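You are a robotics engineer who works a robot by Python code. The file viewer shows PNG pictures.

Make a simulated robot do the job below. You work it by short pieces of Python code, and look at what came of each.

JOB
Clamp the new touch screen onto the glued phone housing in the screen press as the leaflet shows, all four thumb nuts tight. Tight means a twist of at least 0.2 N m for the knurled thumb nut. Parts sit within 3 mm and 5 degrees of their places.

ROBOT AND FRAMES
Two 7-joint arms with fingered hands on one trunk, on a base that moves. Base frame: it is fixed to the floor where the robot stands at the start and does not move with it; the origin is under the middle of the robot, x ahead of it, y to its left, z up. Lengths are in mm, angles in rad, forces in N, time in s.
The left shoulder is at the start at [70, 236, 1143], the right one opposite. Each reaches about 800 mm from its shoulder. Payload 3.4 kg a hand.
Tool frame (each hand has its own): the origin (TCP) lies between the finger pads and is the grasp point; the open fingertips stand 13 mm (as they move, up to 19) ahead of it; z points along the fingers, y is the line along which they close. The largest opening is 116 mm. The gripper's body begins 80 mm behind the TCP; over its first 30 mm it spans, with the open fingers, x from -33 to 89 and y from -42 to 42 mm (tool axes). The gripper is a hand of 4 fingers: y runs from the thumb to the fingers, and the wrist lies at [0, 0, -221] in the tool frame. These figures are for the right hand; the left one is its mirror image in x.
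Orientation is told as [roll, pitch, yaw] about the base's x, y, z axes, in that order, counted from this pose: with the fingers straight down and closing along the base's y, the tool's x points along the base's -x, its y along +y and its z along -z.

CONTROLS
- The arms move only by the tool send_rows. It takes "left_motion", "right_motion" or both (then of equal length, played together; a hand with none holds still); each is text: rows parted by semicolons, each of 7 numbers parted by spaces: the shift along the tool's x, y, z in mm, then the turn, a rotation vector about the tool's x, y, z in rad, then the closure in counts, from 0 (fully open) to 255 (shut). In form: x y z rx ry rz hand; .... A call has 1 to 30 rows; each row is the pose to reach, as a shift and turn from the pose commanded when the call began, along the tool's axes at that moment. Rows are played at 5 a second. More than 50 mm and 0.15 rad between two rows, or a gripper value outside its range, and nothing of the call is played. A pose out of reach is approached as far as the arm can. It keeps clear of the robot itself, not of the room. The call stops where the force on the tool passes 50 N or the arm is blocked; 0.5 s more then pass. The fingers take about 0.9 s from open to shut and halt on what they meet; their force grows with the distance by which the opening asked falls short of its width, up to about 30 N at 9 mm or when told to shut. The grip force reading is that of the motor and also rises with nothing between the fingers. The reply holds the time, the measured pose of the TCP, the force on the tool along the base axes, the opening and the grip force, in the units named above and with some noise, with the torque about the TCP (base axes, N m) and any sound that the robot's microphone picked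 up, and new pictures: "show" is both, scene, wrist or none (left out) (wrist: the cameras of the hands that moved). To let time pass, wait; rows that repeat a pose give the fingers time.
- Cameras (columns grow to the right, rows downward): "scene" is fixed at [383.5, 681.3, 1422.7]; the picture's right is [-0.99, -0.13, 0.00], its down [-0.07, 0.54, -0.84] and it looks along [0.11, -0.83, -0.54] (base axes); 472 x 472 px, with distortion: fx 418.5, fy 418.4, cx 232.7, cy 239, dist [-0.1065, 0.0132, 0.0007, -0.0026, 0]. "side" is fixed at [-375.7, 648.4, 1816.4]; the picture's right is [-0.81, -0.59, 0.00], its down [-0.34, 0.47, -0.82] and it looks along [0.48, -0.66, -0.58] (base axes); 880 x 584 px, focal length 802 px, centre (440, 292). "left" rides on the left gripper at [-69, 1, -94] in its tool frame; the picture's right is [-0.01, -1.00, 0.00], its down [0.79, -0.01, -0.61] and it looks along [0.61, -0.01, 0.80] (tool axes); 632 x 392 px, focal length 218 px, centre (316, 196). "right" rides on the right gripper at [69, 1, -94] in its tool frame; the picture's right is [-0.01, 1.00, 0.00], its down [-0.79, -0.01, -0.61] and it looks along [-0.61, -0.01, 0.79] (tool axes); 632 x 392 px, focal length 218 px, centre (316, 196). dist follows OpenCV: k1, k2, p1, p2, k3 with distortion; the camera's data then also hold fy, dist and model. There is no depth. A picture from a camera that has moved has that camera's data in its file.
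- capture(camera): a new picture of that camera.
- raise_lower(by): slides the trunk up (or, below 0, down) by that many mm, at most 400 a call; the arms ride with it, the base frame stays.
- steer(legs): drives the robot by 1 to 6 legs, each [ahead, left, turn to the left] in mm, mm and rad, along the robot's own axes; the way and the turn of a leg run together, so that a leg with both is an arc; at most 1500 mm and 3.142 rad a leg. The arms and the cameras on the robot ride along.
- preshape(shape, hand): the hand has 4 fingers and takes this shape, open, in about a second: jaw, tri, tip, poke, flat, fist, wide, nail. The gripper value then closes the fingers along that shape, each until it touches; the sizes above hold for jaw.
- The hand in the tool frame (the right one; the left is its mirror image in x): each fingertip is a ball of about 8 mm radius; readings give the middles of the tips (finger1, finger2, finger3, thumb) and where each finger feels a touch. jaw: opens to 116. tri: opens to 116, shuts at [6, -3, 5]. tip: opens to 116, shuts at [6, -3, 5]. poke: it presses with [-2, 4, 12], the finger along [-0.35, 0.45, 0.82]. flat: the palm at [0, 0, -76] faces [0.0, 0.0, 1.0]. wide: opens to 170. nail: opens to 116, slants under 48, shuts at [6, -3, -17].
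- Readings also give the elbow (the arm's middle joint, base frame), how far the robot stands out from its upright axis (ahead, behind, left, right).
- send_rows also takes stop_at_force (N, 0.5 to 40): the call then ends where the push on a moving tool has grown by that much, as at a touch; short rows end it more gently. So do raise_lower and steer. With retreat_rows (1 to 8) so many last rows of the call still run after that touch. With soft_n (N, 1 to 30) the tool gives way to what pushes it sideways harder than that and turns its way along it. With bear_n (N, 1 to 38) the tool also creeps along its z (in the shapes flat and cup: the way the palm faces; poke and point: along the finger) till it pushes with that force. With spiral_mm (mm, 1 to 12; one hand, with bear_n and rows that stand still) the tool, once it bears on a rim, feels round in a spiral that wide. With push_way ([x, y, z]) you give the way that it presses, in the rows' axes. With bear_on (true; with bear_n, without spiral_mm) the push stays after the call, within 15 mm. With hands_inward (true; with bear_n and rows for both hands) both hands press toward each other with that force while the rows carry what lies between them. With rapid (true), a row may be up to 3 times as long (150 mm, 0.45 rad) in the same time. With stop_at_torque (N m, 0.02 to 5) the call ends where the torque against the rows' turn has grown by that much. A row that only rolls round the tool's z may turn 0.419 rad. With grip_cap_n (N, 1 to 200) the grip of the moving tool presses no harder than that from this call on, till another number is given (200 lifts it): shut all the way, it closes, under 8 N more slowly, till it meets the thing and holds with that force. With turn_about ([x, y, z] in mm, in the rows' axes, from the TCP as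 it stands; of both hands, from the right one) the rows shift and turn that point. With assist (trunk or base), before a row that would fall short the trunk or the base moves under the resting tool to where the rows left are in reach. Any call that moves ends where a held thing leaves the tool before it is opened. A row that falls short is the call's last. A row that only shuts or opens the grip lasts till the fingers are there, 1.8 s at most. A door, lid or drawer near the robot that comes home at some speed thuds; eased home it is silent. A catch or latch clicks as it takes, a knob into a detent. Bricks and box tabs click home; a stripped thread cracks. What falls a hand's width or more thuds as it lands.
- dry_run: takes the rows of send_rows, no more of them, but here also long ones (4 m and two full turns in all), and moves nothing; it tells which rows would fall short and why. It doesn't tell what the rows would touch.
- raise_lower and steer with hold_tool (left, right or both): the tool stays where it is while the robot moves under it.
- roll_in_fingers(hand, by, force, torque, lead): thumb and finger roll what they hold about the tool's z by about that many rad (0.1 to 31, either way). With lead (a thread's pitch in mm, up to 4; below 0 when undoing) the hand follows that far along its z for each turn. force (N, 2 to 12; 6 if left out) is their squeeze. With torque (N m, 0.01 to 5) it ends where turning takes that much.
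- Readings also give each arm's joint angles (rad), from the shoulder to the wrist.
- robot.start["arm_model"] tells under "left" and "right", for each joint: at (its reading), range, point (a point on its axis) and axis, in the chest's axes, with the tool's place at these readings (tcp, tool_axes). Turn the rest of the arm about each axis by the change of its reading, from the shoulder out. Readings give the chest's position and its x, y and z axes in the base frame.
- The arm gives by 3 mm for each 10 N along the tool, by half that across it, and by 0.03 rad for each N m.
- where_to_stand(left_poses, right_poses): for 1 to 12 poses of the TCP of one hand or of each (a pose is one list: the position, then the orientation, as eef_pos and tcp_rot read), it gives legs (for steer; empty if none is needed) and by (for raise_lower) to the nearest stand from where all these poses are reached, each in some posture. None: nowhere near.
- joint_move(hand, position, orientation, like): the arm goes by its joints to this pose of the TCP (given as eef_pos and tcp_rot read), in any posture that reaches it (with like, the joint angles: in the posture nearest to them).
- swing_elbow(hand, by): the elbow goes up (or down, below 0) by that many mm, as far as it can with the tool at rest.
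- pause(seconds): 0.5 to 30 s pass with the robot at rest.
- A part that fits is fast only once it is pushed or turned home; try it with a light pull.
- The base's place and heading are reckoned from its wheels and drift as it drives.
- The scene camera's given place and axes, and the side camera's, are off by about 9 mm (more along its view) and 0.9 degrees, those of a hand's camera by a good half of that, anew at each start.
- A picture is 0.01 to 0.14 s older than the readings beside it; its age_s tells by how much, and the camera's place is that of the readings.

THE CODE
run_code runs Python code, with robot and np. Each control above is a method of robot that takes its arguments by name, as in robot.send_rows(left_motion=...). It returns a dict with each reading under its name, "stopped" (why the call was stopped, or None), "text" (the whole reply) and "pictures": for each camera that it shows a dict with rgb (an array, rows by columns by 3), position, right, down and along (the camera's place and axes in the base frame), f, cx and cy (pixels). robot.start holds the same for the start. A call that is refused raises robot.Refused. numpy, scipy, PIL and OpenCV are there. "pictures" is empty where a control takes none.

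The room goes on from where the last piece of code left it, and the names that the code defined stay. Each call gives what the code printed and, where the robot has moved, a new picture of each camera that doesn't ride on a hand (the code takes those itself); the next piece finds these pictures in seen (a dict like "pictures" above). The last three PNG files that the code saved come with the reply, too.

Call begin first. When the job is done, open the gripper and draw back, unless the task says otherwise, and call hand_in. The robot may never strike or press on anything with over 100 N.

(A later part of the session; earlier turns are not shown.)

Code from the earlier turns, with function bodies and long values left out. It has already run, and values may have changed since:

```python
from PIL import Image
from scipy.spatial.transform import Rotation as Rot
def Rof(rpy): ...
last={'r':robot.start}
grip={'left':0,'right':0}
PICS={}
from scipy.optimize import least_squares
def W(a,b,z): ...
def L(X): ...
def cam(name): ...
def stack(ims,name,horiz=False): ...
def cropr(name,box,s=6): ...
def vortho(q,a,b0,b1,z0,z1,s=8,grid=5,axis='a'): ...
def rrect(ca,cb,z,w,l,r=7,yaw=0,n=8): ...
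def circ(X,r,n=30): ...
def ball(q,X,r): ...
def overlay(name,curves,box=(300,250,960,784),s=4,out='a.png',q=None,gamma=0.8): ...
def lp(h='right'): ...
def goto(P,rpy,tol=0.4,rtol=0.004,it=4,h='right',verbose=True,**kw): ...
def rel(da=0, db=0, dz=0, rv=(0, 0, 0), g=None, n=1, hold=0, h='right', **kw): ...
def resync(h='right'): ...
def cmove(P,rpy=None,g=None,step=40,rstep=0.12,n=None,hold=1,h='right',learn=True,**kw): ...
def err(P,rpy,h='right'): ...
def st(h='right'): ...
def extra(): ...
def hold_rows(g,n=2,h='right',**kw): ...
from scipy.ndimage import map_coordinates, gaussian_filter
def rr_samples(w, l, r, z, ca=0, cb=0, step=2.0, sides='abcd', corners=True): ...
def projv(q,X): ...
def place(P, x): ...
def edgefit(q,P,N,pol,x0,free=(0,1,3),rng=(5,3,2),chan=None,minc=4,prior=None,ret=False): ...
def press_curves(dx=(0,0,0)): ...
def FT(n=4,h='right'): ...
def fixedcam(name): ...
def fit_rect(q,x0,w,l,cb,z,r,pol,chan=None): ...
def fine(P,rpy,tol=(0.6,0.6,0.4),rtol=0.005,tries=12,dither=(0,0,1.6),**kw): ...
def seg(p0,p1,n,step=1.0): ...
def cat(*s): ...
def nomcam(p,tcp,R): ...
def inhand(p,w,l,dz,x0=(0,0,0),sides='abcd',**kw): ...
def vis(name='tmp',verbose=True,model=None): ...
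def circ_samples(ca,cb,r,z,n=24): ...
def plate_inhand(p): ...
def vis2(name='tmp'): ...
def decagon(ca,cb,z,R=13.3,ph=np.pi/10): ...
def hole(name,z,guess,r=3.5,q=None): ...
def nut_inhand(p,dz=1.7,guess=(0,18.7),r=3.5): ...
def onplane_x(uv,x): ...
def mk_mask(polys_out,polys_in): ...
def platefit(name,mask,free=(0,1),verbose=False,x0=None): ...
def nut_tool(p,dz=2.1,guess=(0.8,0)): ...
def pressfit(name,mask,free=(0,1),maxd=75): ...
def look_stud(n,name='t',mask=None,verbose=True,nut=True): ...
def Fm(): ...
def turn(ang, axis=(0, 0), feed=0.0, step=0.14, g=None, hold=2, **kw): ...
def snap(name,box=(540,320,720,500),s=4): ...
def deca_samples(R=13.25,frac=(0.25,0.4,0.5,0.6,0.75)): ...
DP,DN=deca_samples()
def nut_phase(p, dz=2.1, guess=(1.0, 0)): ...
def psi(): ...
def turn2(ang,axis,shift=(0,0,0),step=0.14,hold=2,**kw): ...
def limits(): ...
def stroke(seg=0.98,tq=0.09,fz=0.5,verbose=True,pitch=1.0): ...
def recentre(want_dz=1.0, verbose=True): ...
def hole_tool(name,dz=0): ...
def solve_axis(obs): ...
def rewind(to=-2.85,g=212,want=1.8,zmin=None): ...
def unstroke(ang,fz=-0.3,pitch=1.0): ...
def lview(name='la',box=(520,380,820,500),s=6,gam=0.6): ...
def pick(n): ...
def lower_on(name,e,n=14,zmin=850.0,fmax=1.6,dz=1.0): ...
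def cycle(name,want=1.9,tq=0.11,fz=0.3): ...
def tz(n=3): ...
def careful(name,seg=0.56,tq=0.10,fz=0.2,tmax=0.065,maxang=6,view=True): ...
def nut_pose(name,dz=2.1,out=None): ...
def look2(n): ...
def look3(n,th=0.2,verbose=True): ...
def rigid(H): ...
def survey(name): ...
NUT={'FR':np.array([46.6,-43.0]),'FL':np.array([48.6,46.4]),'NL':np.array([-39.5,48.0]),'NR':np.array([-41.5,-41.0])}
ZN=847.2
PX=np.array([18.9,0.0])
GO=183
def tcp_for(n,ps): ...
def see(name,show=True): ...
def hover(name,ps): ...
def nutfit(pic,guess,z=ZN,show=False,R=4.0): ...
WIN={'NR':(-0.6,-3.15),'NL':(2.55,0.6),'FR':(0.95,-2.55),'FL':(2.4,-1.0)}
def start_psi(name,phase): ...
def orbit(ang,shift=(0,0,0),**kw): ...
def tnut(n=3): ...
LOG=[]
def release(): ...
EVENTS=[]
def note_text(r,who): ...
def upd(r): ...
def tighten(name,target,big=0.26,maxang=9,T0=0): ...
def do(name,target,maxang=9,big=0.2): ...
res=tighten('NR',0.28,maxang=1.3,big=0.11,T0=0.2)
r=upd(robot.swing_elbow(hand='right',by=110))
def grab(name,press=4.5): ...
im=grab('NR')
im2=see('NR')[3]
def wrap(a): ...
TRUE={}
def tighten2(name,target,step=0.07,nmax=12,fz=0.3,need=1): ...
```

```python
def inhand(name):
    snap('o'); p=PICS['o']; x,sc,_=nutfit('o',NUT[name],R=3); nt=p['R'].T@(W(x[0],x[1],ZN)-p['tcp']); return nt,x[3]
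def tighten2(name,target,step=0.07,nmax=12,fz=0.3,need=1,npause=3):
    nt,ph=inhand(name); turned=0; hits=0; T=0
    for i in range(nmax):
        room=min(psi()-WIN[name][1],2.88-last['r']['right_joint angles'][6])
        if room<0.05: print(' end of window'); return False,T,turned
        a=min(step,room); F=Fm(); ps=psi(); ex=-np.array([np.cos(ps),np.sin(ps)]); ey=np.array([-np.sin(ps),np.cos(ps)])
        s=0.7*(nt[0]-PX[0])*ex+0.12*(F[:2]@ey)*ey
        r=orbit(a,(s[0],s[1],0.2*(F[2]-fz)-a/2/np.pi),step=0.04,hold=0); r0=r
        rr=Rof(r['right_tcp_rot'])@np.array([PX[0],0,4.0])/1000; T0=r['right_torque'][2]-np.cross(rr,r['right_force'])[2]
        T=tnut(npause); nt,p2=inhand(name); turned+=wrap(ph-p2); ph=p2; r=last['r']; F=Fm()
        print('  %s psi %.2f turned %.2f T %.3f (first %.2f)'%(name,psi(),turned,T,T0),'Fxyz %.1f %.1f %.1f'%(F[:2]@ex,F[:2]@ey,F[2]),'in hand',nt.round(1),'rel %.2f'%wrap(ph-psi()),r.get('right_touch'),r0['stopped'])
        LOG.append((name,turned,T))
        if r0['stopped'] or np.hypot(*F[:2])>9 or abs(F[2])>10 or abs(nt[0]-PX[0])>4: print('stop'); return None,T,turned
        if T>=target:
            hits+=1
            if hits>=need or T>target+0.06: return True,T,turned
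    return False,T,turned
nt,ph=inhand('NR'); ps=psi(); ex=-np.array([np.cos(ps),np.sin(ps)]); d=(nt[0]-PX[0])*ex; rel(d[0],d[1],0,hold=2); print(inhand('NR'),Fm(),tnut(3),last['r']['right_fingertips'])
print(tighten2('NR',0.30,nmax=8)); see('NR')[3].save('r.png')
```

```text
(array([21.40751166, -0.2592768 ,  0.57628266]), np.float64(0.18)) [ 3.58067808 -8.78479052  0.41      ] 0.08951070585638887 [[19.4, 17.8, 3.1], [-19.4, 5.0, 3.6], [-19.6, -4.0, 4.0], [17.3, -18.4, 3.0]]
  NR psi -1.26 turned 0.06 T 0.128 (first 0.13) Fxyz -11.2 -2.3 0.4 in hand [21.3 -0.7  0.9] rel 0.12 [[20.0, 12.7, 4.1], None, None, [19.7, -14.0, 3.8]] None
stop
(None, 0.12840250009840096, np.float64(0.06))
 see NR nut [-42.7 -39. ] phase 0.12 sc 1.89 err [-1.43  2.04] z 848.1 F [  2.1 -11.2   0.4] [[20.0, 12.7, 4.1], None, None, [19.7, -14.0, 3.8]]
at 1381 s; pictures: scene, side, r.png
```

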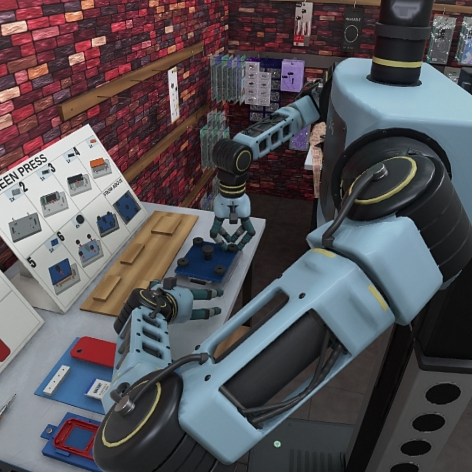

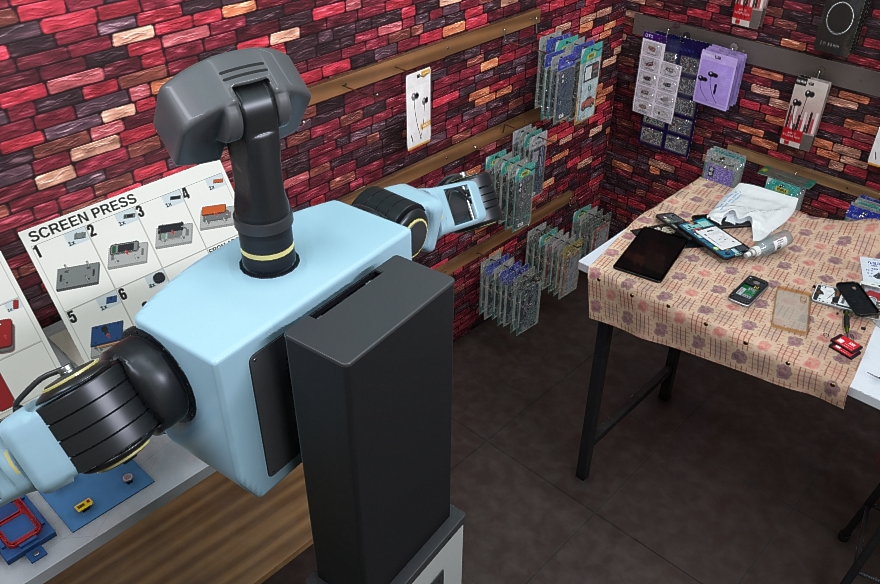

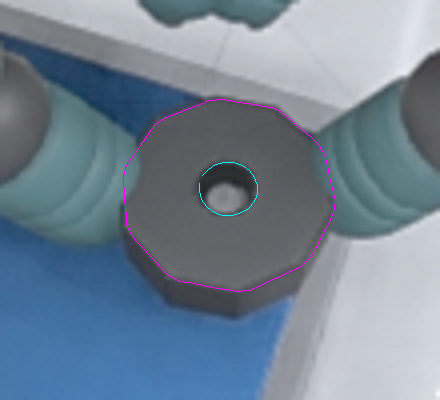

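```python
for k in range(2):
    F=Fm(); rel(0.2*F[0],0.2*F[1],0,hold=2); print(Fm().round(1))
release()
def nutfit2(pic,guess,R=3.0):
    # coarse template, then subpixel fit of a,b,z,phase on colour edges, leaving out what the fingers cover
    x,sc,_=nutfit(pic,guess,R=R); p=PICS[pic]; q=fixedcam(pic); cl=L(q['position']); u=cl[:2]-x[:2]; u/=np.linalg.norm(u)
    img=255*(gaussian_filter(q['rgb'].astype(float),(0.4,0.4,0))/255)**0.7
    Nw=Rot.from_rotvec([0,0,x[3]]).apply(DN); Pw=Rot.from_rotvec([0,0,x[3]]).apply(DP); al=Pw[:,:2]@u/13
    near=Nw[:,:2]@u>0.3; keep=(np.abs(al)>0.42)|(grip['right']<200)
    P=DP.copy(); P[near,2]-=8; Ph,Nh=circ_samples(0,0,3.6,0,20)
    P=np.r_[P[keep],Ph]; N=np.r_[DN[keep],Nh]
    for R_ in (1.8,1.2):
        uv=projv(q,place(P,x)); T=np.cross(N,[0,0,1.]); t=projv(q,place(P+0.5*T,x))-uv; t/=np.linalg.norm(t,axis=1)[:,None]; n=np.c_[t[:,1],-t[:,0]]
        s=np.arange(-R_-0.5,R_+0.51,0.125); pts=uv[:,None]+s[None,:,None]*n[:,None]
        prof=np.stack([map_coordinates(img[...,k],[pts[...,1]-.5,pts[...,0]-.5],order=3,mode='nearest') for k in range(3)],-1)
        gr=np.linalg.norm(prof[:,8:]-prof[:,:-8],axis=-1); ss=s[4:-4]; k=gr.argmax(1); ok=(gr.max(1)>6)&(k>0)&(k<len(ss)-1); tgt=uv+ss[k][:,None]*n
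        def res(v):
            y=x.copy(); y[:4]=v; return ((projv(q,place(P[ok],y))-tgt[ok])*n[ok]).sum(1)
        x[:4]=least_squares(res,x[:4],loss='cauchy',f_scale=0.3).x
    return x
def phase(name,n=2):
    v=[]
    for i in range(n): snap('o'); v.append(nutfit2('o',NUT[name])[3])
    return v[0]+np.mean([wrap(a-v[0]) for a in v])
def grab(name,ps=None):
    e,x,sc,_=see(name,False); assert sc>1.4 and np.linalg.norm(e)<5
    ps=start_psi(name,x[3]) if ps is None else ps; orbit(psi()-ps,(e[0],e[1],0),hold=1)
    e,x,sc,_=see(name,False); assert sc>1.4 and np.linalg.norm(e)<3
    r=rel(e[0],e[1],852.5-lp()[0][2],n=3,hold=2,stop_at_force=3); assert not r['stopped'],r['stopped']
    e,x,sc,_=see(name,False); assert sc>1.3 and np.linalg.norm(e)<3
    r=rel(0.8*e[0],0.8*e[1],850.2-lp()[0][2],n=2,hold=3)
    for k in range(14):
        e,x,sc,im=see(name); Fz=Fm()[2]; tch=bool(last['r'].get('right_touch'))
        if tch and Fz<1.3 and np.linalg.norm(e)<1.0: break
        if lp()[0][2]<845: break
        if tch and Fz>=1.3: rel(0.7*e[0],0.7*e[1],0.25*Fz,hold=3)
        elif tch: rel(0.9*e[0],0.9*e[1],0.1,hold=3)
        else: rel(0.6*e[0],0.6*e[1],-0.5,hold=3)
    assert np.linalg.norm(e)<2
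    NUT[name]=0.7*NUT[name]+0.3*x[:2]; p0=phase(name)
    hold_rows(255,6,grip_cap_n=200); r=last['r']
    print(' grip',lp()[0],r['right_grasp_force'],r['right_fingertips'],r.get('right_touch'),Fm().round(1),r['right_torque'],'phase open %.3f shut %.3f'%(p0%(np.pi/5),phase(name)%(np.pi/5)))
    return im
hover('NR',WIN['NR'][0]-0.3); im=grab('NR'); im2=see('NR')[3]; stack([im,im2],'r.png',True); lview('la',(600,380,800,500),8).save('l.png')
print([round(phase('NR',1)%(np.pi/5),3) for i in range(5)])
```

```text
[ 2.  -7.3  0.1]
[ 2.  -4.2  0. ]
 open 33.3 [[16.9, 27.7, 14.2], None, None, None] [ 0.1 -0.9  0.8]
t 1390.5 [-30.4 -56.1 866.8] [-0.002  0.003 -0.898] F [0.3, -0.4, 0.7] T [0.01, 0.01, 0.01] gap 33.3 gf 0.1 stop None
[0.115, 1.319, -0.62, 2.365, 1.037, -1.419, 0.384]
 see NR nut [-42.5 -39. ] phase 0.10 sc 2.11 err [-0.38  2.37] z 866.9 F [-0.1  0.1 -0.8] None
 see NR nut [-43.  -39.5] phase 0.10 sc 2.14 err [-1.13 -1.4 ] z 867.8 F [0.4 0.5 0.9] None
 see NR nut [-42.2 -38.2] phase 0.14 sc 2.09 err [0.62 0.38] z 851.0 F [ 0.4 -0.3  0.2] None
 see NR nut [-43.8 -38.2] phase 0.10 sc 2.18 err [-0.14  0.48] z 850.0 F [-0.  -0.3 -0.3] None
 see NR nut [-42.9 -38.2] phase 0.10 sc 2.14 err [ 0.4  -0.07] z 849.9 F [-0.1 -0.1  0.4] None
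 see NR nut [-42.9 -38.2] phase 0.10 sc 2.14 err [ 0.4  -0.07] z 849.9 F [ 0.2 -0.2 -0. ] None
 see NR nut [-42.9 -37.4] phase 0.14 sc 2.19 err [-0.91  0.03] z 848.2 F [0.  0.  0.2] [None, [-17.1, 25.8, 13.9], None, None]
 grip [-34.3 -54.3 847.6] 29.5 [[18.9, 17.5, 4.1], [-19.5, 5.4, 2.8], [-19.2, -4.2, 3.4], [19.1, -18.4, 2.3]] [[17.6, 13.2, 4.1], None, None, [18.4, -14.3, 3.1]] [-0.   0.2  0.7] [0.01, -0.08, 0.01] phase open 0.106 shut 0.100
 see NR nut [-42.9 -37.3] phase 0.14 sc 1.99 err [-0.73 -0.2 ] z 847.7 F [-0.   0.2  0.7] [[17.6, 13.2, 4.1], None, None, [18.4, -14.3, 3.1]]
[np.float64(0.09), np.float64(0.101), np.float64(0.097), np.float64(0.102), np.float64(0.098)]
at 1399 s; pictures: scene, side, r.png, l.png
```

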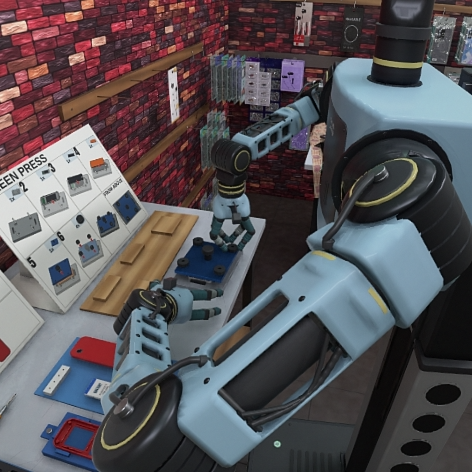

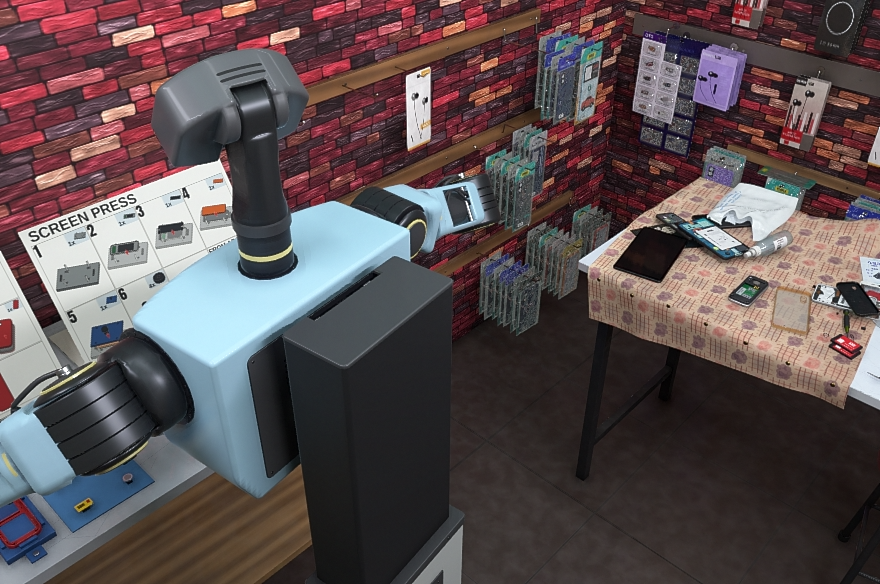

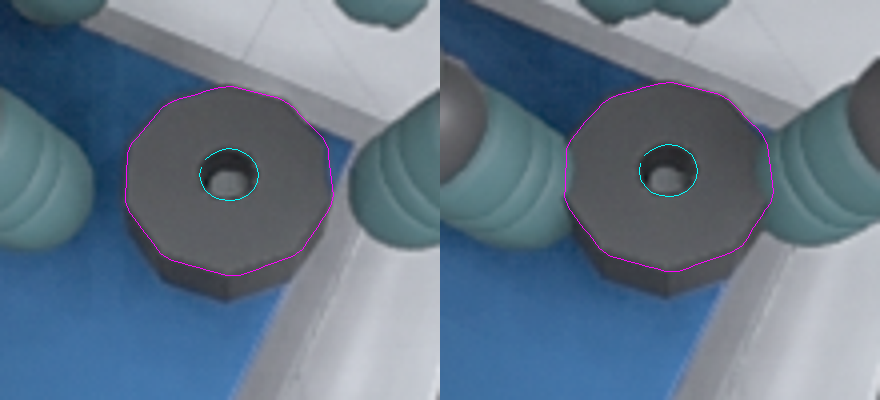

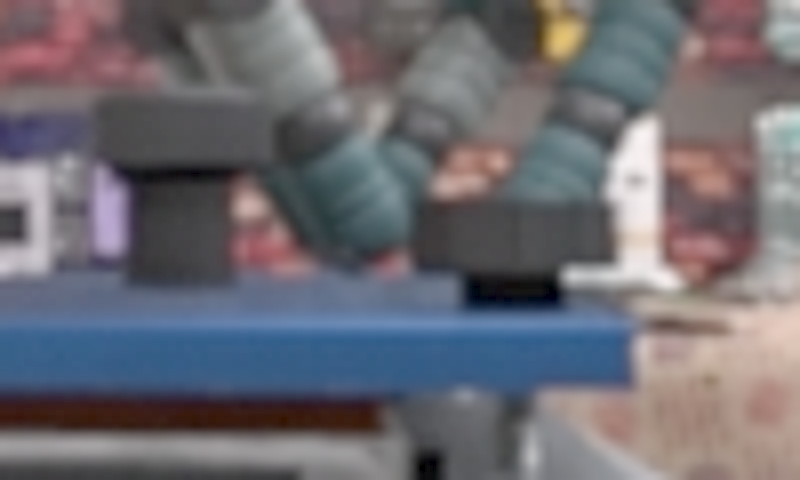

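```python
def state(name):
    snap('o'); p=PICS['o']; x=nutfit2('o',NUT[name]); nt=p['R'].T@(W(x[0],x[1],x[2])-p['tcp']); return nt,x[3]
def tighten3(name,target,step=0.08,nmax=12,fz=0.0,need=1,npause=3,quiet=False):
    nt,ph=state(name); turned=0; hits=0; T=0; x0=nt[0]
    for i in range(nmax):
        room=min(psi()-WIN[name][1],2.88-last['r']['right_joint angles'][6])
        if room<0.05: print(' end of window'); return False,T,turned
        a=min(step,room); F=Fm(); p0=psi()
        r0=orbit(a,(0.12*F[0],0.12*F[1],0.15*(F[2]-fz)-a/2/np.pi),step=0.05,hold=0); d=p0-psi()
        rr=Rof(r0['right_tcp_rot'])@np.array([PX[0],0,4.0])/1000; T0=r0['right_torque'][2]-np.cross(rr,r0['right_force'])[2]
        T=tnut(npause); nt,p2=state(name); dt=d/2+wrap(ph-p2-d/2); turned+=dt; TRUE[name]=TRUE.get(name,0)+dt; ph=p2; r=last['r']; F=Fm()
        ps=psi(); ex=-np.array([np.cos(ps),np.sin(ps)]); ey=np.array([-np.sin(ps),np.cos(ps)])
        print('  %s psi %.2f turned %.3f (%.2f) T %.3f (first %.2f)'%(name,ps,turned,TRUE[name],T,T0),'Fxyz %.1f %.1f %.1f'%(F[:2]@ex,F[:2]@ey,F[2]),'in hand',nt.round(1),'rel %.3f'%wrap(ph-ps),[t and round(t[2],1) for t in r.get('right_touch') or []],r0['stopped'] or '')
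        LOG.append((name,TRUE[name],T))
        if r0['stopped'] or np.hypot(*F[:2])>9 or abs(F[2])>10 or abs(nt[0]-x0)>3.5: print('stop'); return None,T,turned
        if T>=target:
            hits+=1
            if hits>=need or T>target+0.06: return True,T,turned
    return False,T,turned
WIN={'NR':(-0.6,-3.15),'NL':(2.55,0.85),'FR':(0.95,-2.3),'FL':(2.4,-1.0)}
print(tighten3('NR',0.30,nmax=10)); see('NR')[3].save('r.png')
```

```text
NR psi -1.23 turned -0.045 (-0.04) T 0.010 (first -0.01) Fxyz 0.6 0.8 -0.3 in hand [19.4 -0.5  0.2] rel 0.113 [4.4, None, None, 3.7] 
  NR psi -1.31 turned -0.052 (-0.05) T 0.044 (first 0.09) Fxyz -0.3 -0.1 0.1 in hand [19.1 -0.7 -0.4] rel 0.198 [4.2, None, None, 2.1] 
  NR psi -1.39 turned 0.024 (0.02) T 0.045 (first 0.04) Fxyz 0.3 0.3 0.2 in hand [19.3 -0.8 -0.3] rel 0.202 [4.1, None, None, 2.8] 
  NR psi -1.47 turned 0.060 (0.06) T 0.104 (first 0.13) Fxyz 1.4 0.2 0.1 in hand [19.5 -0.9 -0.4] rel 0.244 [4.2, None, None, 2.7] 
  NR psi -1.55 turned 0.135 (0.14) T 0.021 (first 0.05) Fxyz 0.2 0.4 0.1 in hand [19.3 -1.  -0.5] rel 0.250 [3.8, None, None, 3.1] 
  NR psi -1.62 turned 0.150 (0.15) T 0.134 (first 0.17) Fxyz 0.2 0.8 -0.2 in hand [19.1 -1.  -0.3] rel 0.311 [4.7, None, None, 3.3] 
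  NR psi -1.71 turned 0.150 (0.15) T 0.211 (first 0.19) Fxyz 0.8 2.8 0.0 in hand [19.1 -0.9 -0.5] rel -0.233 [3.2, None, None, 2.9] 
  NR psi -1.78 turned 0.217 (0.22) T 0.314 (first 0.29) Fxyz 0.8 2.3 0.0 in hand [19.4 -1.  -0.8] rel -0.230 [2.8, None, None, 3.3] 
(True, 0.3136554325376078, np.float64(0.21724046784644668))
 see NR nut [-42.8 -39.1] phase 0.39 sc 1.83 err [-1.02 -0.79] z 849.0 F [2.4 0.3 0. ] [[17.7, 10.9, 2.8], None, None, [19.1, -14.1, 3.3]]
at 1423 s; pictures: scene, side, r.png
```

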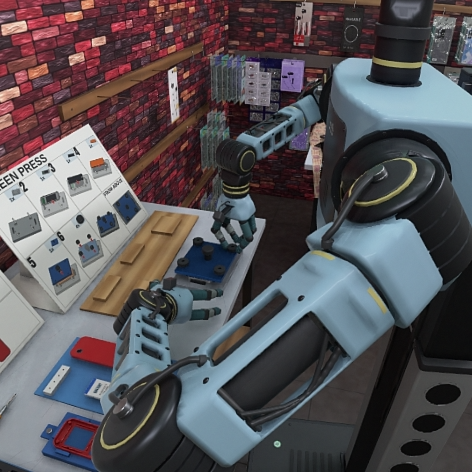

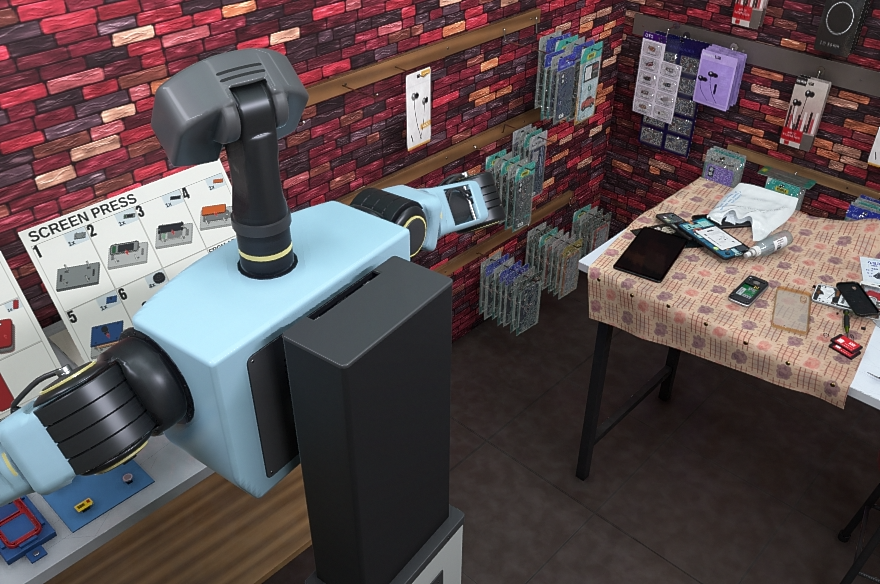

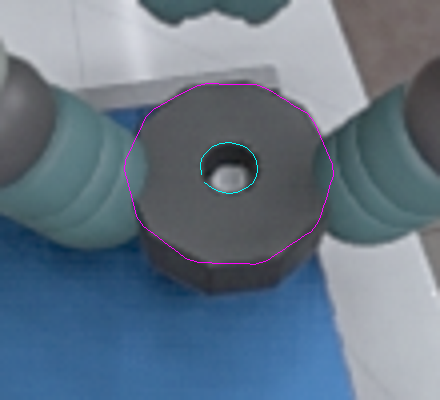

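```python
def probe(name,step,n,lim,fz=0.0,npause=3,pics=None):
    nt,ph=state(name); turned=0
    for i in range(n):
        F=Fm(); p0=psi(); r0=orbit(step,(0.12*F[0],0.12*F[1],0.15*(F[2]-fz)),step=0.05,hold=0); d=p0-psi()
        T=tnut(npause); nt,p2=state(name); dt=wrap(ph-p2); turned+=dt; TRUE[name]=TRUE.get(name,0)+dt; ph=p2; r=last['r']; F=Fm()
        print('  %s psi %.2f turned %.3f phase %.3f T %.3f'%(name,psi(),turned,ph%(np.pi/5),T),'F',F.round(1),'in hand',nt.round(1),'rel %.3f'%wrap(ph-psi()),r['right_fingertips'][0],r['right_fingertips'][3],r.get('right_touch'))
        if pics is not None: pics.append(Image.fromarray((255*(np.array(cropr('o',(570,410,700,530),4))/255.)**0.6).astype(np.uint8)))
        if abs(T)>lim and T*step>0: break
        if np.hypot(*F[:2])>8: break
pics=[Image.fromarray((255*(np.array(cropr('o',(570,410,700,530),4))/255.)**0.6).astype(np.uint8))]
print('T now',tnut(4),state('NR'))
probe('NR',-0.07,7,0.13,pics=pics)
while len(pics)<8: pics.append(Image.new('RGB',pics[0].size))
stack([np.concatenate([np.array(p) for p in pics[:4]],1),np.concatenate([np.array(p) for p in pics[4:8]],1)],'r.png')
```

```text
T now 0.3222090459764171 (array([19.59660056, -0.91008362, -1.10895113]), np.float64(0.4773307732477969))
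  NR psi -1.72 turned 0.080 phase 0.471 T 0.010 F [ 1.7 -0.9 -0.3] in hand [19.3 -1.1 -0.9] rel 0.308 [19.2, 16.0, 3.4] [19.6, -17.6, 3.2] [[18.8, 10.9, 3.4], None, None, [18.1, -13.9, 3.5]]
  NR psi -1.65 turned 0.060 phase 0.491 T -0.164 F [0.4 0.1 1.5] in hand [19.4 -1.2 -0.8] rel 0.259 [19.2, 16.0, 3.4] [19.6, -17.6, 3.2] [[18.5, 11.1, 2.9], None, None, [17.6, -13.7, 3.3]]
at 1430 s; pictures: scene, side, r.png
```

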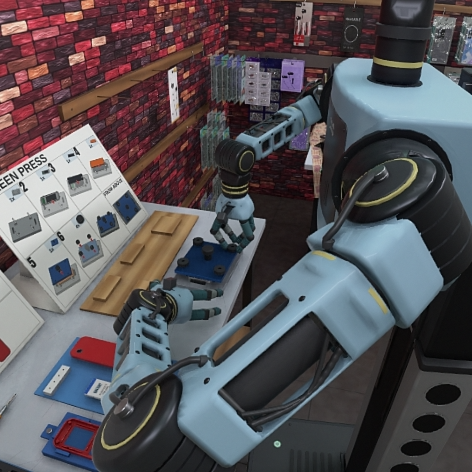

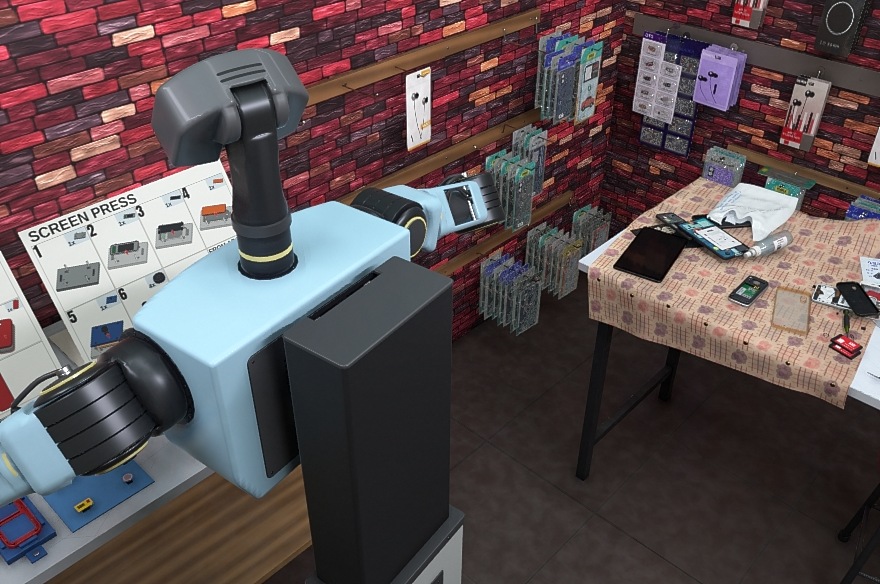

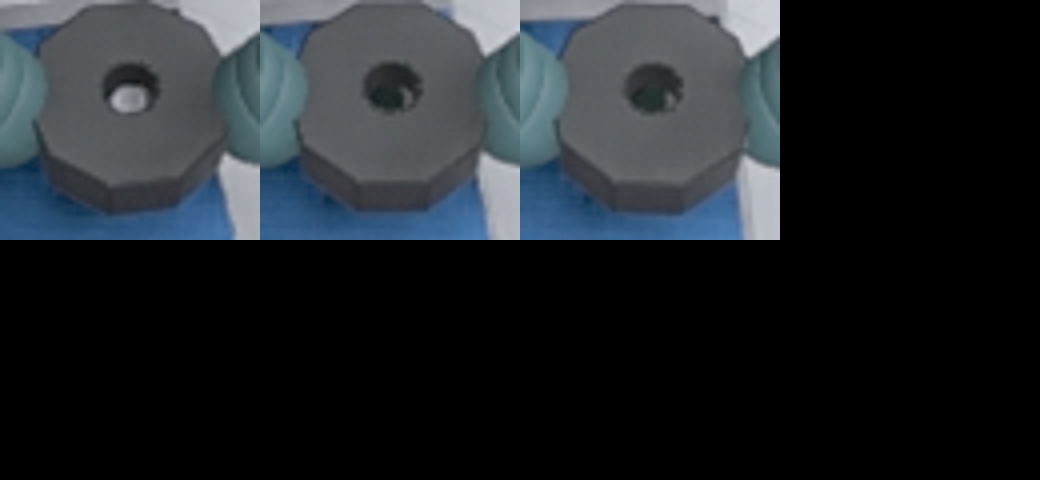

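```python
def creep(name,target,step=0.025,nmax=20,fz=0.0,npause=2,need=1):
    nt,ph=state(name); turned=0; Tmax=0; hits=0; x0=nt[0]; hand=0
    for i in range(nmax):
        room=min(psi()-WIN[name][1],2.88-last['r']['right_joint angles'][6])
        if room<step: print(' end of window'); return False,Tmax,turned
        F=Fm(); p0=psi(); k=0.12*(np.hypot(*F[:2])>1.5); r0=orbit(step,(k*F[0],k*F[1],0.15*(F[2]-fz)*(abs(F[2]-fz)>1)),step=0.05,hold=0); d=p0-psi(); hand+=d
        rr=Rof(r0['right_tcp_rot'])@np.array([PX[0],0,4.0])/1000; T0=r0['right_torque'][2]-np.cross(rr,r0['right_force'])[2]
        T=tnut(npause); nt,p2=state(name); dt=d/2+wrap(ph-p2-d/2); turned+=dt; TRUE[name]=TRUE.get(name,0)+dt; ph=p2; r=last['r']; F=Fm(); Tmax=max(Tmax,T)
        print('  %s hand %.3f nut %.3f T %.3f (first %.2f) F'%(name,hand,turned,T,T0),F.round(1),'x %.1f rel %.2f'%(nt[0],wrap(ph-psi())),[t and round(t[2],1) for t in r.get('right_touch') or []],r0['stopped'] or '')
        LOG.append((name,TRUE[name],T))
        if r0['stopped'] or np.hypot(*F[:2])>9 or abs(F[2])>10 or abs(nt[0]-x0)>3.5: print('stop'); return None,Tmax,turned
        if T>=target:
            hits+=1
            if hits>=need or T>target+0.05: return True,Tmax,turned
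    return False,Tmax,turned
print(creep('NR',0.37,nmax=16)); see('NR')[3].save('r.png')
```

```text
NR hand 0.023 nut -0.025 T -0.114 (first -0.08) F [2.7 0.5 0.4] x 19.3 rel 0.30 [2.1, None, None, 3.6] 
  NR hand 0.044 nut -0.014 T -0.059 (first -0.05) F [ 0.4 -0.6 -0.2] x 19.3 rel 0.31 [3.6, None, None, 2.8] 
  NR hand 0.071 nut -0.003 T 0.007 (first 0.03) F [-1.1 -0.5  0.3] x 19.2 rel -0.31 [3.1, None, None, 2.8] 
  NR hand 0.095 nut 0.002 T 0.043 (first 0.06) F [-0.9 -0.1 -0.1] x 19.3 rel -0.29 [3.2, None, None, 2.4] 
  NR hand 0.118 nut -0.012 T 0.071 (first 0.13) F [ 2.2  0.2 -0.1] x 19.4 rel -0.25 [2.6, None, None, 3.5] 
  NR hand 0.145 nut 0.003 T 0.153 (first 0.10) F [ 0.5 -0.3  0.1] x 19.1 rel -0.24 [3.4, None, None, 2.9] 
  NR hand 0.165 nut 0.005 T 0.196 (first 0.13) F [-0.4 -0.  -0.1] x 19.2 rel -0.22 [3.1, None, None, 3.4] 
  NR hand 0.191 nut 0.019 T 0.200 (first 0.16) F [ 0.2 -0.2  0. ] x 19.1 rel -0.21 [3.3, None, None, 2.8] 
  NR hand 0.218 nut 0.017 T 0.222 (first 0.23) F [-0.   0.1 -0.3] x 18.9 rel -0.18 [3.2, None, None, 3.2] 
  NR hand 0.240 nut 0.025 T 0.248 (first 0.29) F [ 0.5 -0.9 -0.1] x 18.7 rel -0.17 [2.9, None, None, 3.3] 
  NR hand 0.263 nut 0.056 T 0.296 (first 0.29) F [-0.7 -1.5  0.2] x 19.2 rel -0.17 [2.8, None, None, 3.5] 
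  NR hand 0.289 nut 0.070 T 0.339 (first 0.34) F [ 0.3 -1.2 -0.4] x 19.1 rel -0.16 [3.5, None, None, 2.9] 
  NR hand 0.314 nut 0.086 T 0.298 (first 0.24) F [ 0.6 -0.1  0.2] x 18.8 rel -0.15 [3.1, None, None, 3.2] 
  NR hand 0.331 nut 0.082 T 0.306 (first 0.28) F [-0.7 -0.2 -0.1] x 18.7 rel -0.13 [3.4, None, None, 2.7] 
  NR hand 0.359 nut 0.116 T 0.341 (first 0.34) F [-0.8  0.1  0. ] x 18.8 rel -0.14 [2.6, None, None, 2.7] 
  NR hand 0.383 nut 0.149 T 0.345 (first 0.36) F [ 0.3 -2.6  0.2] x 18.9 rel -0.14 [3.1, None, None, 2.7] 
(False, 0.34466148845696265, np.float64(0.14858418704597082))
 see NR nut [-42.5 -37.7] phase 0.26 sc 1.82 err [-1.4   0.01] z 847.7 F [ 0.3 -2.6  0.2] [[17.8, 10.4, 3.1], None, None, [18.3, -13.2, 2.7]]
at 1460 s; pictures: scene, side, r.png
```

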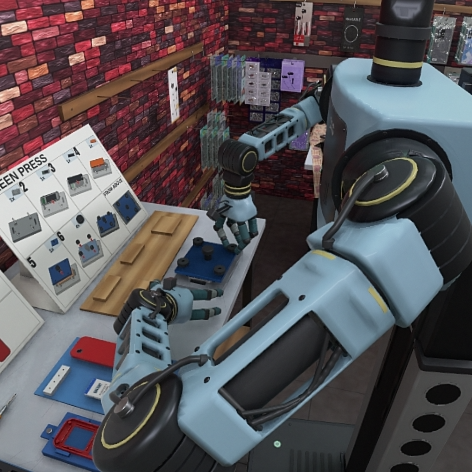

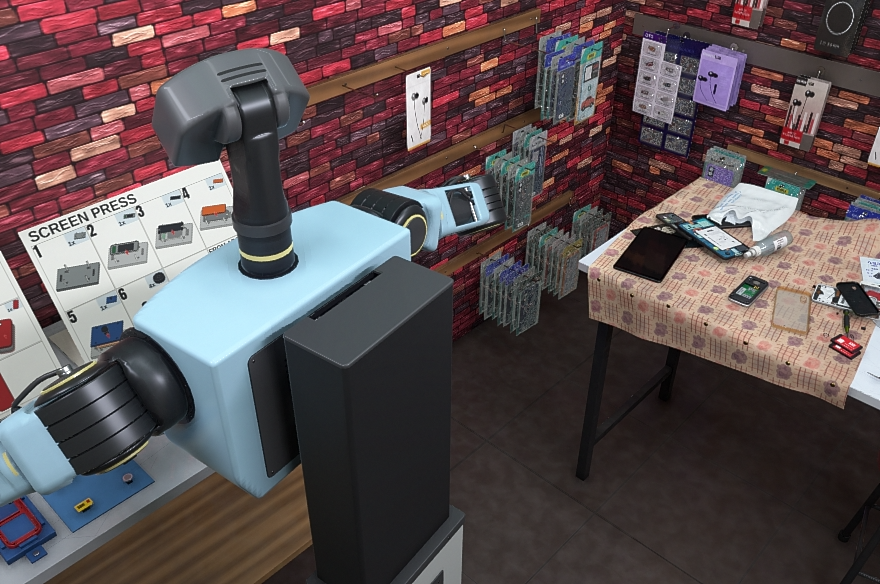

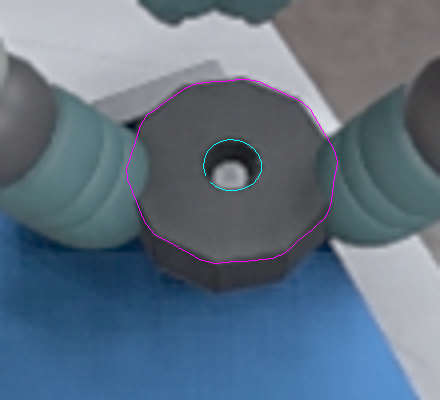

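```python
def release():
    T=tnut(1); F=Fm(); orbit(-np.clip(T/2.2,0,0.14),(0.15*F[0],0.15*F[1],0.1*F[2]),step=0.07,hold=0)
    hold_rows(GO,5); r=last['r']; tips=np.array(r['right_fingertips'])
    print(' open',r['right_finger_gap'],r.get('right_touch'),Fm().round(1))
    assert np.abs(tips[:,1]).min()>21 and np.hypot(*Fm()[:2])<3
    r=rel(0,0,16,n=3,hold=0,stop_at_force=6); assert not r['stopped']
    rel(0,0,886-lp()[0][2],n=2)
release()
hover('FL',WIN['FL'][0]-0.3); im=grab('FL')
print(creep('FL',0.32,step=0.05,nmax=20,need=2)); see('FL')[3].save('r.png'); lview('la',(480,340,860,540),5).save('l.png')
```

```text
open 31.8 [[17.9, 26.5, 14.2], None, None, None] [ 0.3 -0.5  0. ]
t 1473.8 [ 41.5  62.9 866.7] [-0.004  0.003  2.104] F [-0.4, 0.1, 0.7] T [0.01, 0.0, -0.01] gap 31.9 gf 0.0 stop None
[0.616, 0.773, -0.972, 2.042, 0.93, -1.705, -2.529]
 see FL nut [51.3 46. ] phase 0.48 sc 1.91 err [ 0.17 -0.67] z 866.8 F [ 0.4 -0.  -0. ] None
 see FL nut [50.4 45.5] phase 0.45 sc 1.87 err [-0.11  0.06] z 865.3 F [0.1 0.3 0.1] None
 see FL nut [49.7 45.5] phase 0.45 sc 1.85 err [ 0.37 -0.09] z 853.8 F [-0.1  0.4  0.2] None
 see FL nut [49.2 46.8] phase 0.45 sc 1.82 err [ 0.03 -0.  ] z 850.1 F [ 0.1 -0.1 -0.5] None
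 see FL nut [49.2 46.8] phase 0.42 sc 1.81 err [0.02 0.1 ] z 850.2 F [-0.1  0.2 -0.1] None
 see FL nut [49.2 46.8] phase 0.42 sc 1.83 err [-0.02  0.4 ] z 849.7 F [ 0.5 -0.5  0.2] None
 see FL nut [49.8 45.5] phase 0.44 sc 1.85 err [-0.59 -0.33] z 849.3 F [-0.1 -0.6  1. ] [[17.6, 27.2, 13.6], None, None, None]
 grip [ 37.4  60.3 848.2] 29.9 [[19.1, 19.6, 3.8], [-19.3, 5.2, 2.5], [-19.7, -4.2, 3.8], [18.2, -15.9, 3.9]] [[19.2, 15.2, 5.3], None, None, [16.8, -11.3, 4.2]] [ 0.3 -0.2  1.4] [-0.09, 0.04, -0.09] phase open 0.440 shut 0.482
  FL hand 0.045 nut -0.006 T -0.005 (first -0.01) F [3.  0.5 0.2] x 20.2 rel 0.06 [4.4, None, None, 2.9] 
  FL hand 0.093 nut 0.038 T 0.101 (first 0.08) F [ 2.4  0.3 -0.1] x 20.3 rel 0.06 [3.9, None, None, 2.8] 
  FL hand 0.143 nut 0.062 T 0.121 (first 0.13) F [ 0.8  0.3 -0.2] x 20.0 rel 0.09 [2.9, None, None, 2.0] 
  FL hand 0.191 nut 0.059 T 0.128 (first 0.18) F [-0.  -0.6  0. ] x 20.2 rel 0.14 [2.9, None, None, 3.4] 
  FL hand 0.243 nut 0.016 T 0.129 (first 0.13) F [-0.7 -2.2 -0.3] x 19.7 rel 0.23 [4.3, None, None, 3.2] 
  FL hand 0.288 nut 0.071 T 0.177 (first 0.17) F [-0.2 -1.5  0. ] x 19.7 rel 0.22 [3.6, None, None, 3.0] 
  FL hand 0.338 nut 0.114 T 0.160 (first 0.15) F [ 0.2 -1.2 -0.1] x 19.7 rel 0.23 [4.2, None, None, 2.7] 
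  FL hand 0.390 nut 0.225 T 0.003 (first 0.09) F [-1.   1.7  0.2] x 19.6 rel 0.18 [2.8, None, None, 4.0] 
  FL hand 0.431 nut 0.242 T 0.128 (first 0.09) F [-0.1  1.3 -0.3] x 19.5 rel 0.21 [4.3, None, None, 3.8] 
  FL hand 0.482 nut 0.271 T 0.206 (first 0.25) F [-1.8  0.   0. ] x 19.3 rel 0.23 [4.2, None, None, 4.4] 
  FL hand 0.530 nut 0.238 T 0.221 (first 0.26) F [-1.7  0.5  0.3] x 18.7 rel 0.31 [4.9, None, None, 4.4] 
  FL hand 0.575 nut 0.297 T 0.247 (first 0.26) F [-0.8 -1.   0.1] x 18.9 rel 0.30 [4.1, None, None, 3.3] 
  FL hand 0.626 nut 0.438 T 0.257 (first 0.26) F [-2.4  0.   0. ] x 19.1 rel 0.21 [3.5, None, None, 4.8] 
  FL hand 0.674 nut 0.373 T 0.253 (first 0.33) F [-1.2 -0.3  0.1] x 19.2 rel -0.31 [4.1, None, None, 3.9] 
  FL hand 0.721 nut 0.440 T 0.231 (first 0.26) F [ 0.3  0.9 -0.2] x 18.5 rel 0.30 [4.4, None, None, 4.4] 
  FL hand 0.767 nut 0.479 T 0.295 (first 0.29) F [-0.9  0.3  0.3] x 19.3 rel 0.31 [4.3, None, None, 4.4] 
  FL hand 0.820 nut 0.547 T 0.302 (first 0.33) F [-2.2 -0.3 -0.5] x 19.6 rel 0.30 [3.9, None, None, 4.0] 
  FL hand 0.862 nut 0.585 T 0.304 (first 0.38) F [-1.2 -1.8  0.3] x 19.1 rel 0.30 [3.8, None, None, 4.0] 
  FL hand 0.913 nut 0.579 T 0.298 (first 0.31) F [ 1.1 -1.8 -0.2] x 19.3 rel -0.27 [3.3, None, None, 3.7] 
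  FL hand 0.959 nut 0.595 T 0.345 (first 0.34) F [ 1.5  0.6 -0.1] x 19.3 rel -0.24 [4.7, None, None, 3.9] 
(False, 0.3452199100688641, np.float64(0.5954347491797788))
 see FL nut [51.3 47.2] phase 0.54 sc 1.77 err [0.41 1.57] z 849.6 F [ 1.5  0.6 -0.1] [[18.1, 12.7, 4.7], None, None, [18.7, -12.0, 3.9]]
at 1522 s; pictures: scene, side, r.png, l.png
```

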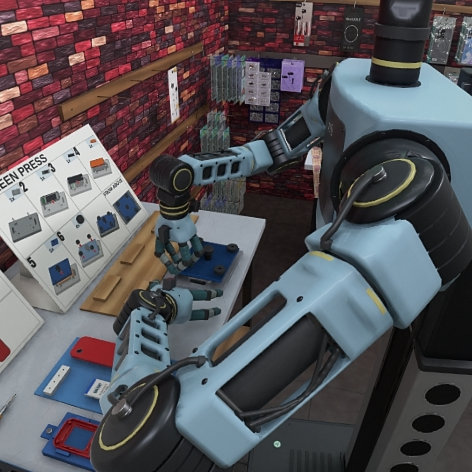

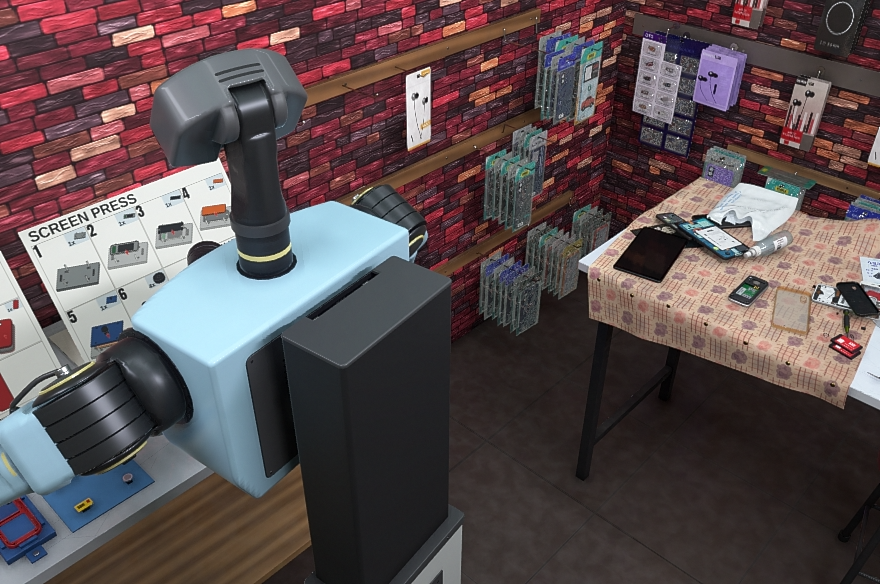

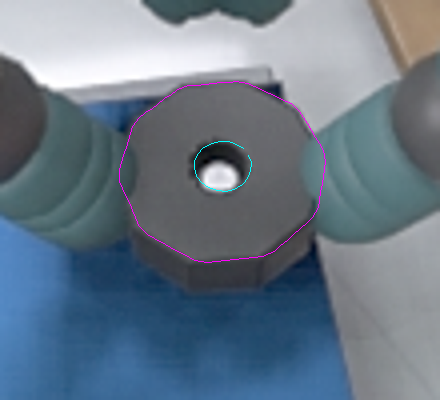

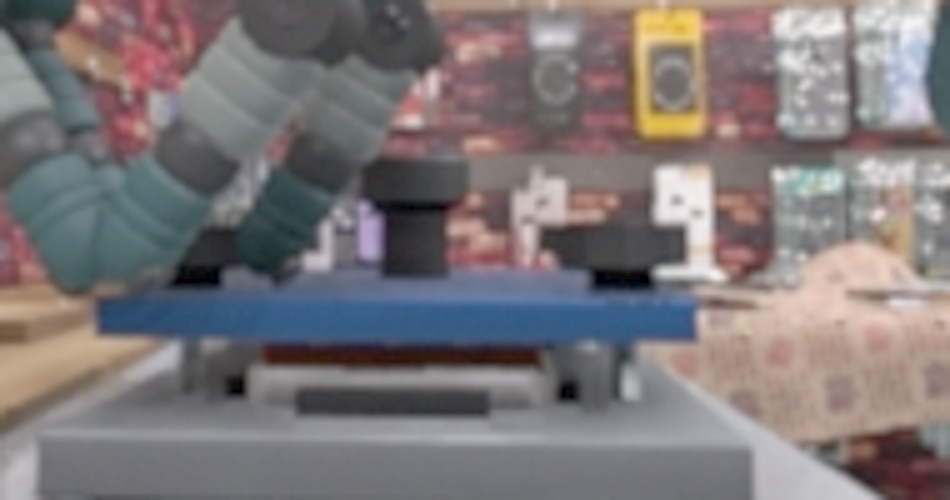

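```python
release()
hover('FR',WIN['FR'][0]-0.3); im=grab('FR')
print(creep('FR',0.32,step=0.06,nmax=26,need=2)); see('FR')[3].save('r.png'); lview('la',(480,340,860,540),5).save('l.png')
```

```text
open 32.9 None [ 0.3  0.2 -0.7]
t 1531.3 [ 62.  -32.6 865.7] [0.002 0.004 0.65 ] F [-0.5, -0.2, -1.0] T [-0.02, 0.0, 0.0] gap 32.9 gf 0.1 stop None
[0.321, 0.902, -0.565, 2.026, 0.937, -1.712, -1.388]
 see FR nut [ 44.6 -42.7] phase 0.10 sc 2.42 err [-2.32  1.31] z 865.8 F [ 0.1  0.3 -0.3] None
 see FR nut [ 44.4 -43.2] phase 0.10 sc 2.33 err [0.19 0.19] z 865.7 F [ 0.3 -0.8 -0.4] None
 see FR nut [ 44.4 -43.4] phase 0.10 sc 2.30 err [-0.68 -1.17] z 851.8 F [-0.1 -0.2 -0.4] None
 see FR nut [ 46.  -44.1] phase 0.07 sc 2.21 err [0.36 0.44] z 850.0 F [-0.3  0.2  0.2] None
 see FR nut [ 46.  -44.1] phase 0.07 sc 2.22 err [0.36 0.44] z 850.0 F [-0.2  0.2 -0.2] None
 see FR nut [ 44.8 -44.3] phase 0.07 sc 2.28 err [-0.49 -0.38] z 849.1 F [-0.2  0.  -0.4] None
 see FR nut [ 44.5 -43.9] phase 0.07 sc 2.27 err [0.31 0.25] z 848.8 F [-0.1  0.4  0.9] [[20.3, 27.6, 14.5], None, None, None]
 grip [ 58.3 -31.7 848.3] 29.6 [[18.4, 17.2, 4.6], [-18.6, 3.8, 2.9], [-19.2, -4.6, 2.3], [18.9, -17.5, 3.0]] [[19.1, 13.0, 5.2], None, None, [18.7, -11.4, 2.5]] [-0.4  0.2  1.2] [0.1, 0.06, -0.05] phase open 0.087 shut 0.188
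  FR hand 0.052 nut -0.133 T 0.014 (first 0.04) F [-1.4 -1.6 -0.2] x 19.1 rel 0.04 [5.3, None, None, 2.9] 
  FR hand 0.112 nut -0.106 T 0.163 (first 0.16) F [ 0.2 -1.2  0.1] x 19.3 rel 0.08 [4.9, None, None, 2.6] 
  FR hand 0.165 nut -0.126 T 0.290 (first 0.25) F [ 0.2 -1.  -2.2] x 18.9 rel 0.15 [3.6, None, None, 2.5] 
  FR hand 0.222 nut -0.112 T 0.380 (first 0.34) F [-0.2  0.3 -0.1] x 18.8 rel 0.19 [4.7, None, None, 4.3] 
(True, 0.3801754728937944, np.float64(-0.11249817158604591))
 see FR nut [ 45.  -45.2] phase 0.16 sc 2.08 err [1.1  0.65] z 848.8 F [-0.2  0.3 -0.1] [[17.9, 11.4, 4.7], None, None, [18.2, -13.2, 4.3]]
at 1548 s; pictures: scene, side, r.png, l.png
```

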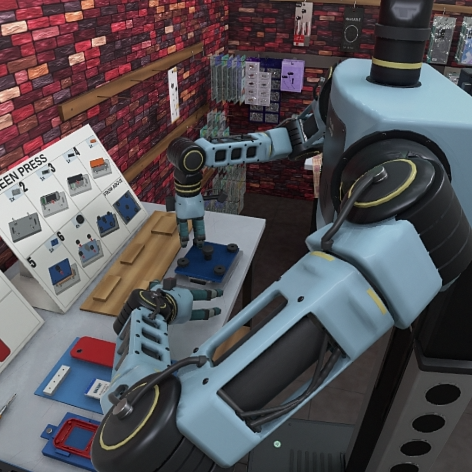

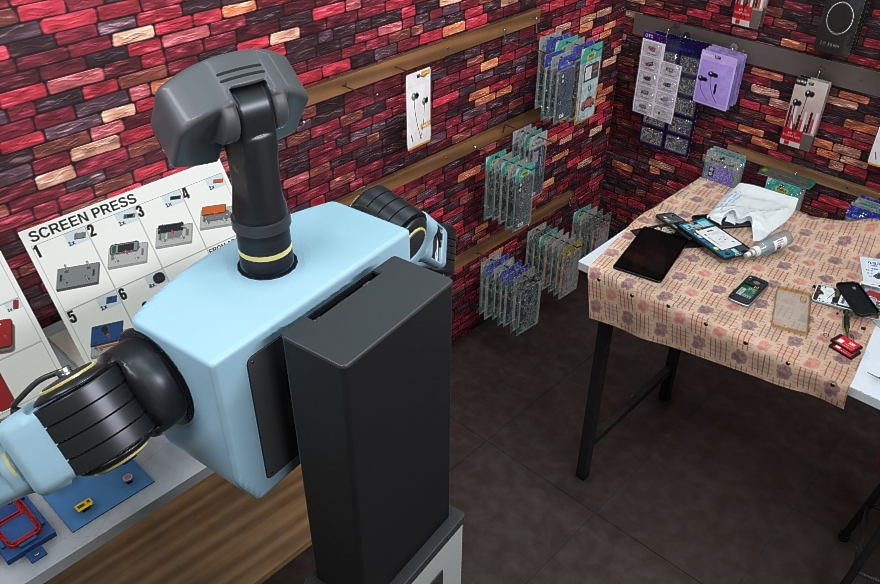

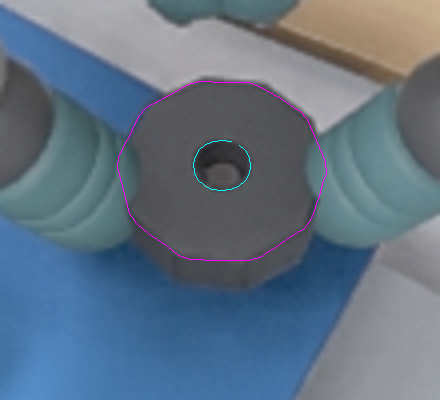

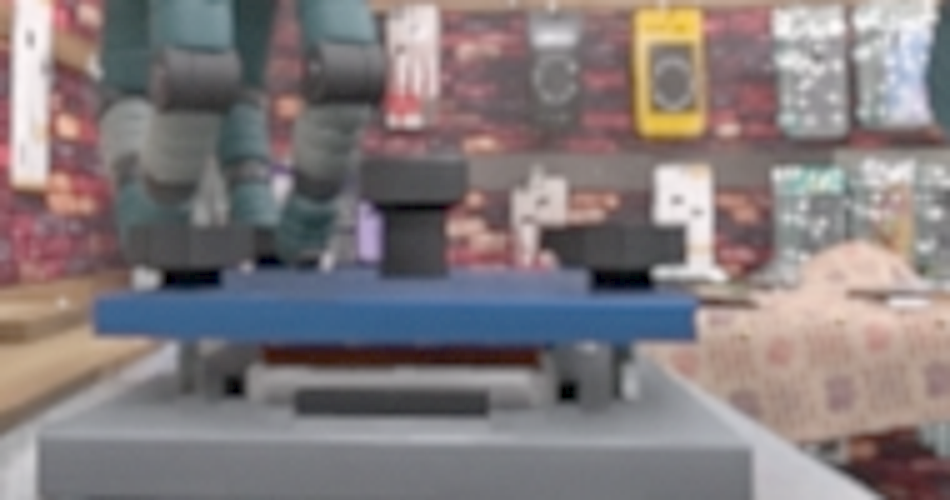

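```python
print(creep('FR',0.46,step=0.025,nmax=14,need=2)); 
Image.fromarray((255*(np.array(cropr('o',(560,390,710,540),6))/255.)**0.6).astype(np.uint8)).save('r.png'); print(EVENTS)
```

```text
FR hand 0.026 nut -0.007 T 0.387 (first 0.37) F [-0.2  1.  -0.3] x 18.6 rel 0.24 [4.4, None, None, 4.7] 
  FR hand 0.053 nut -0.003 T 0.445 (first 0.42) F [-2.5  0.7 -0.2] x 18.6 rel 0.26 [3.8, None, None, 3.5] 
  FR hand 0.076 nut 0.011 T 0.484 (first 0.45) F [-0.7  0.9 -0.2] x 18.5 rel 0.27 [4.0, None, None, 4.2] 
  FR hand 0.097 nut 0.021 T 0.514 (first 0.48) F [-0.2  0.9 -1. ] x 18.3 rel 0.28 [3.8, None, None, 4.4] 
(True, 0.5141123142364501, np.float64(0.02104209964644921))
[]
at 1556 s; pictures: scene, side, r.png
```

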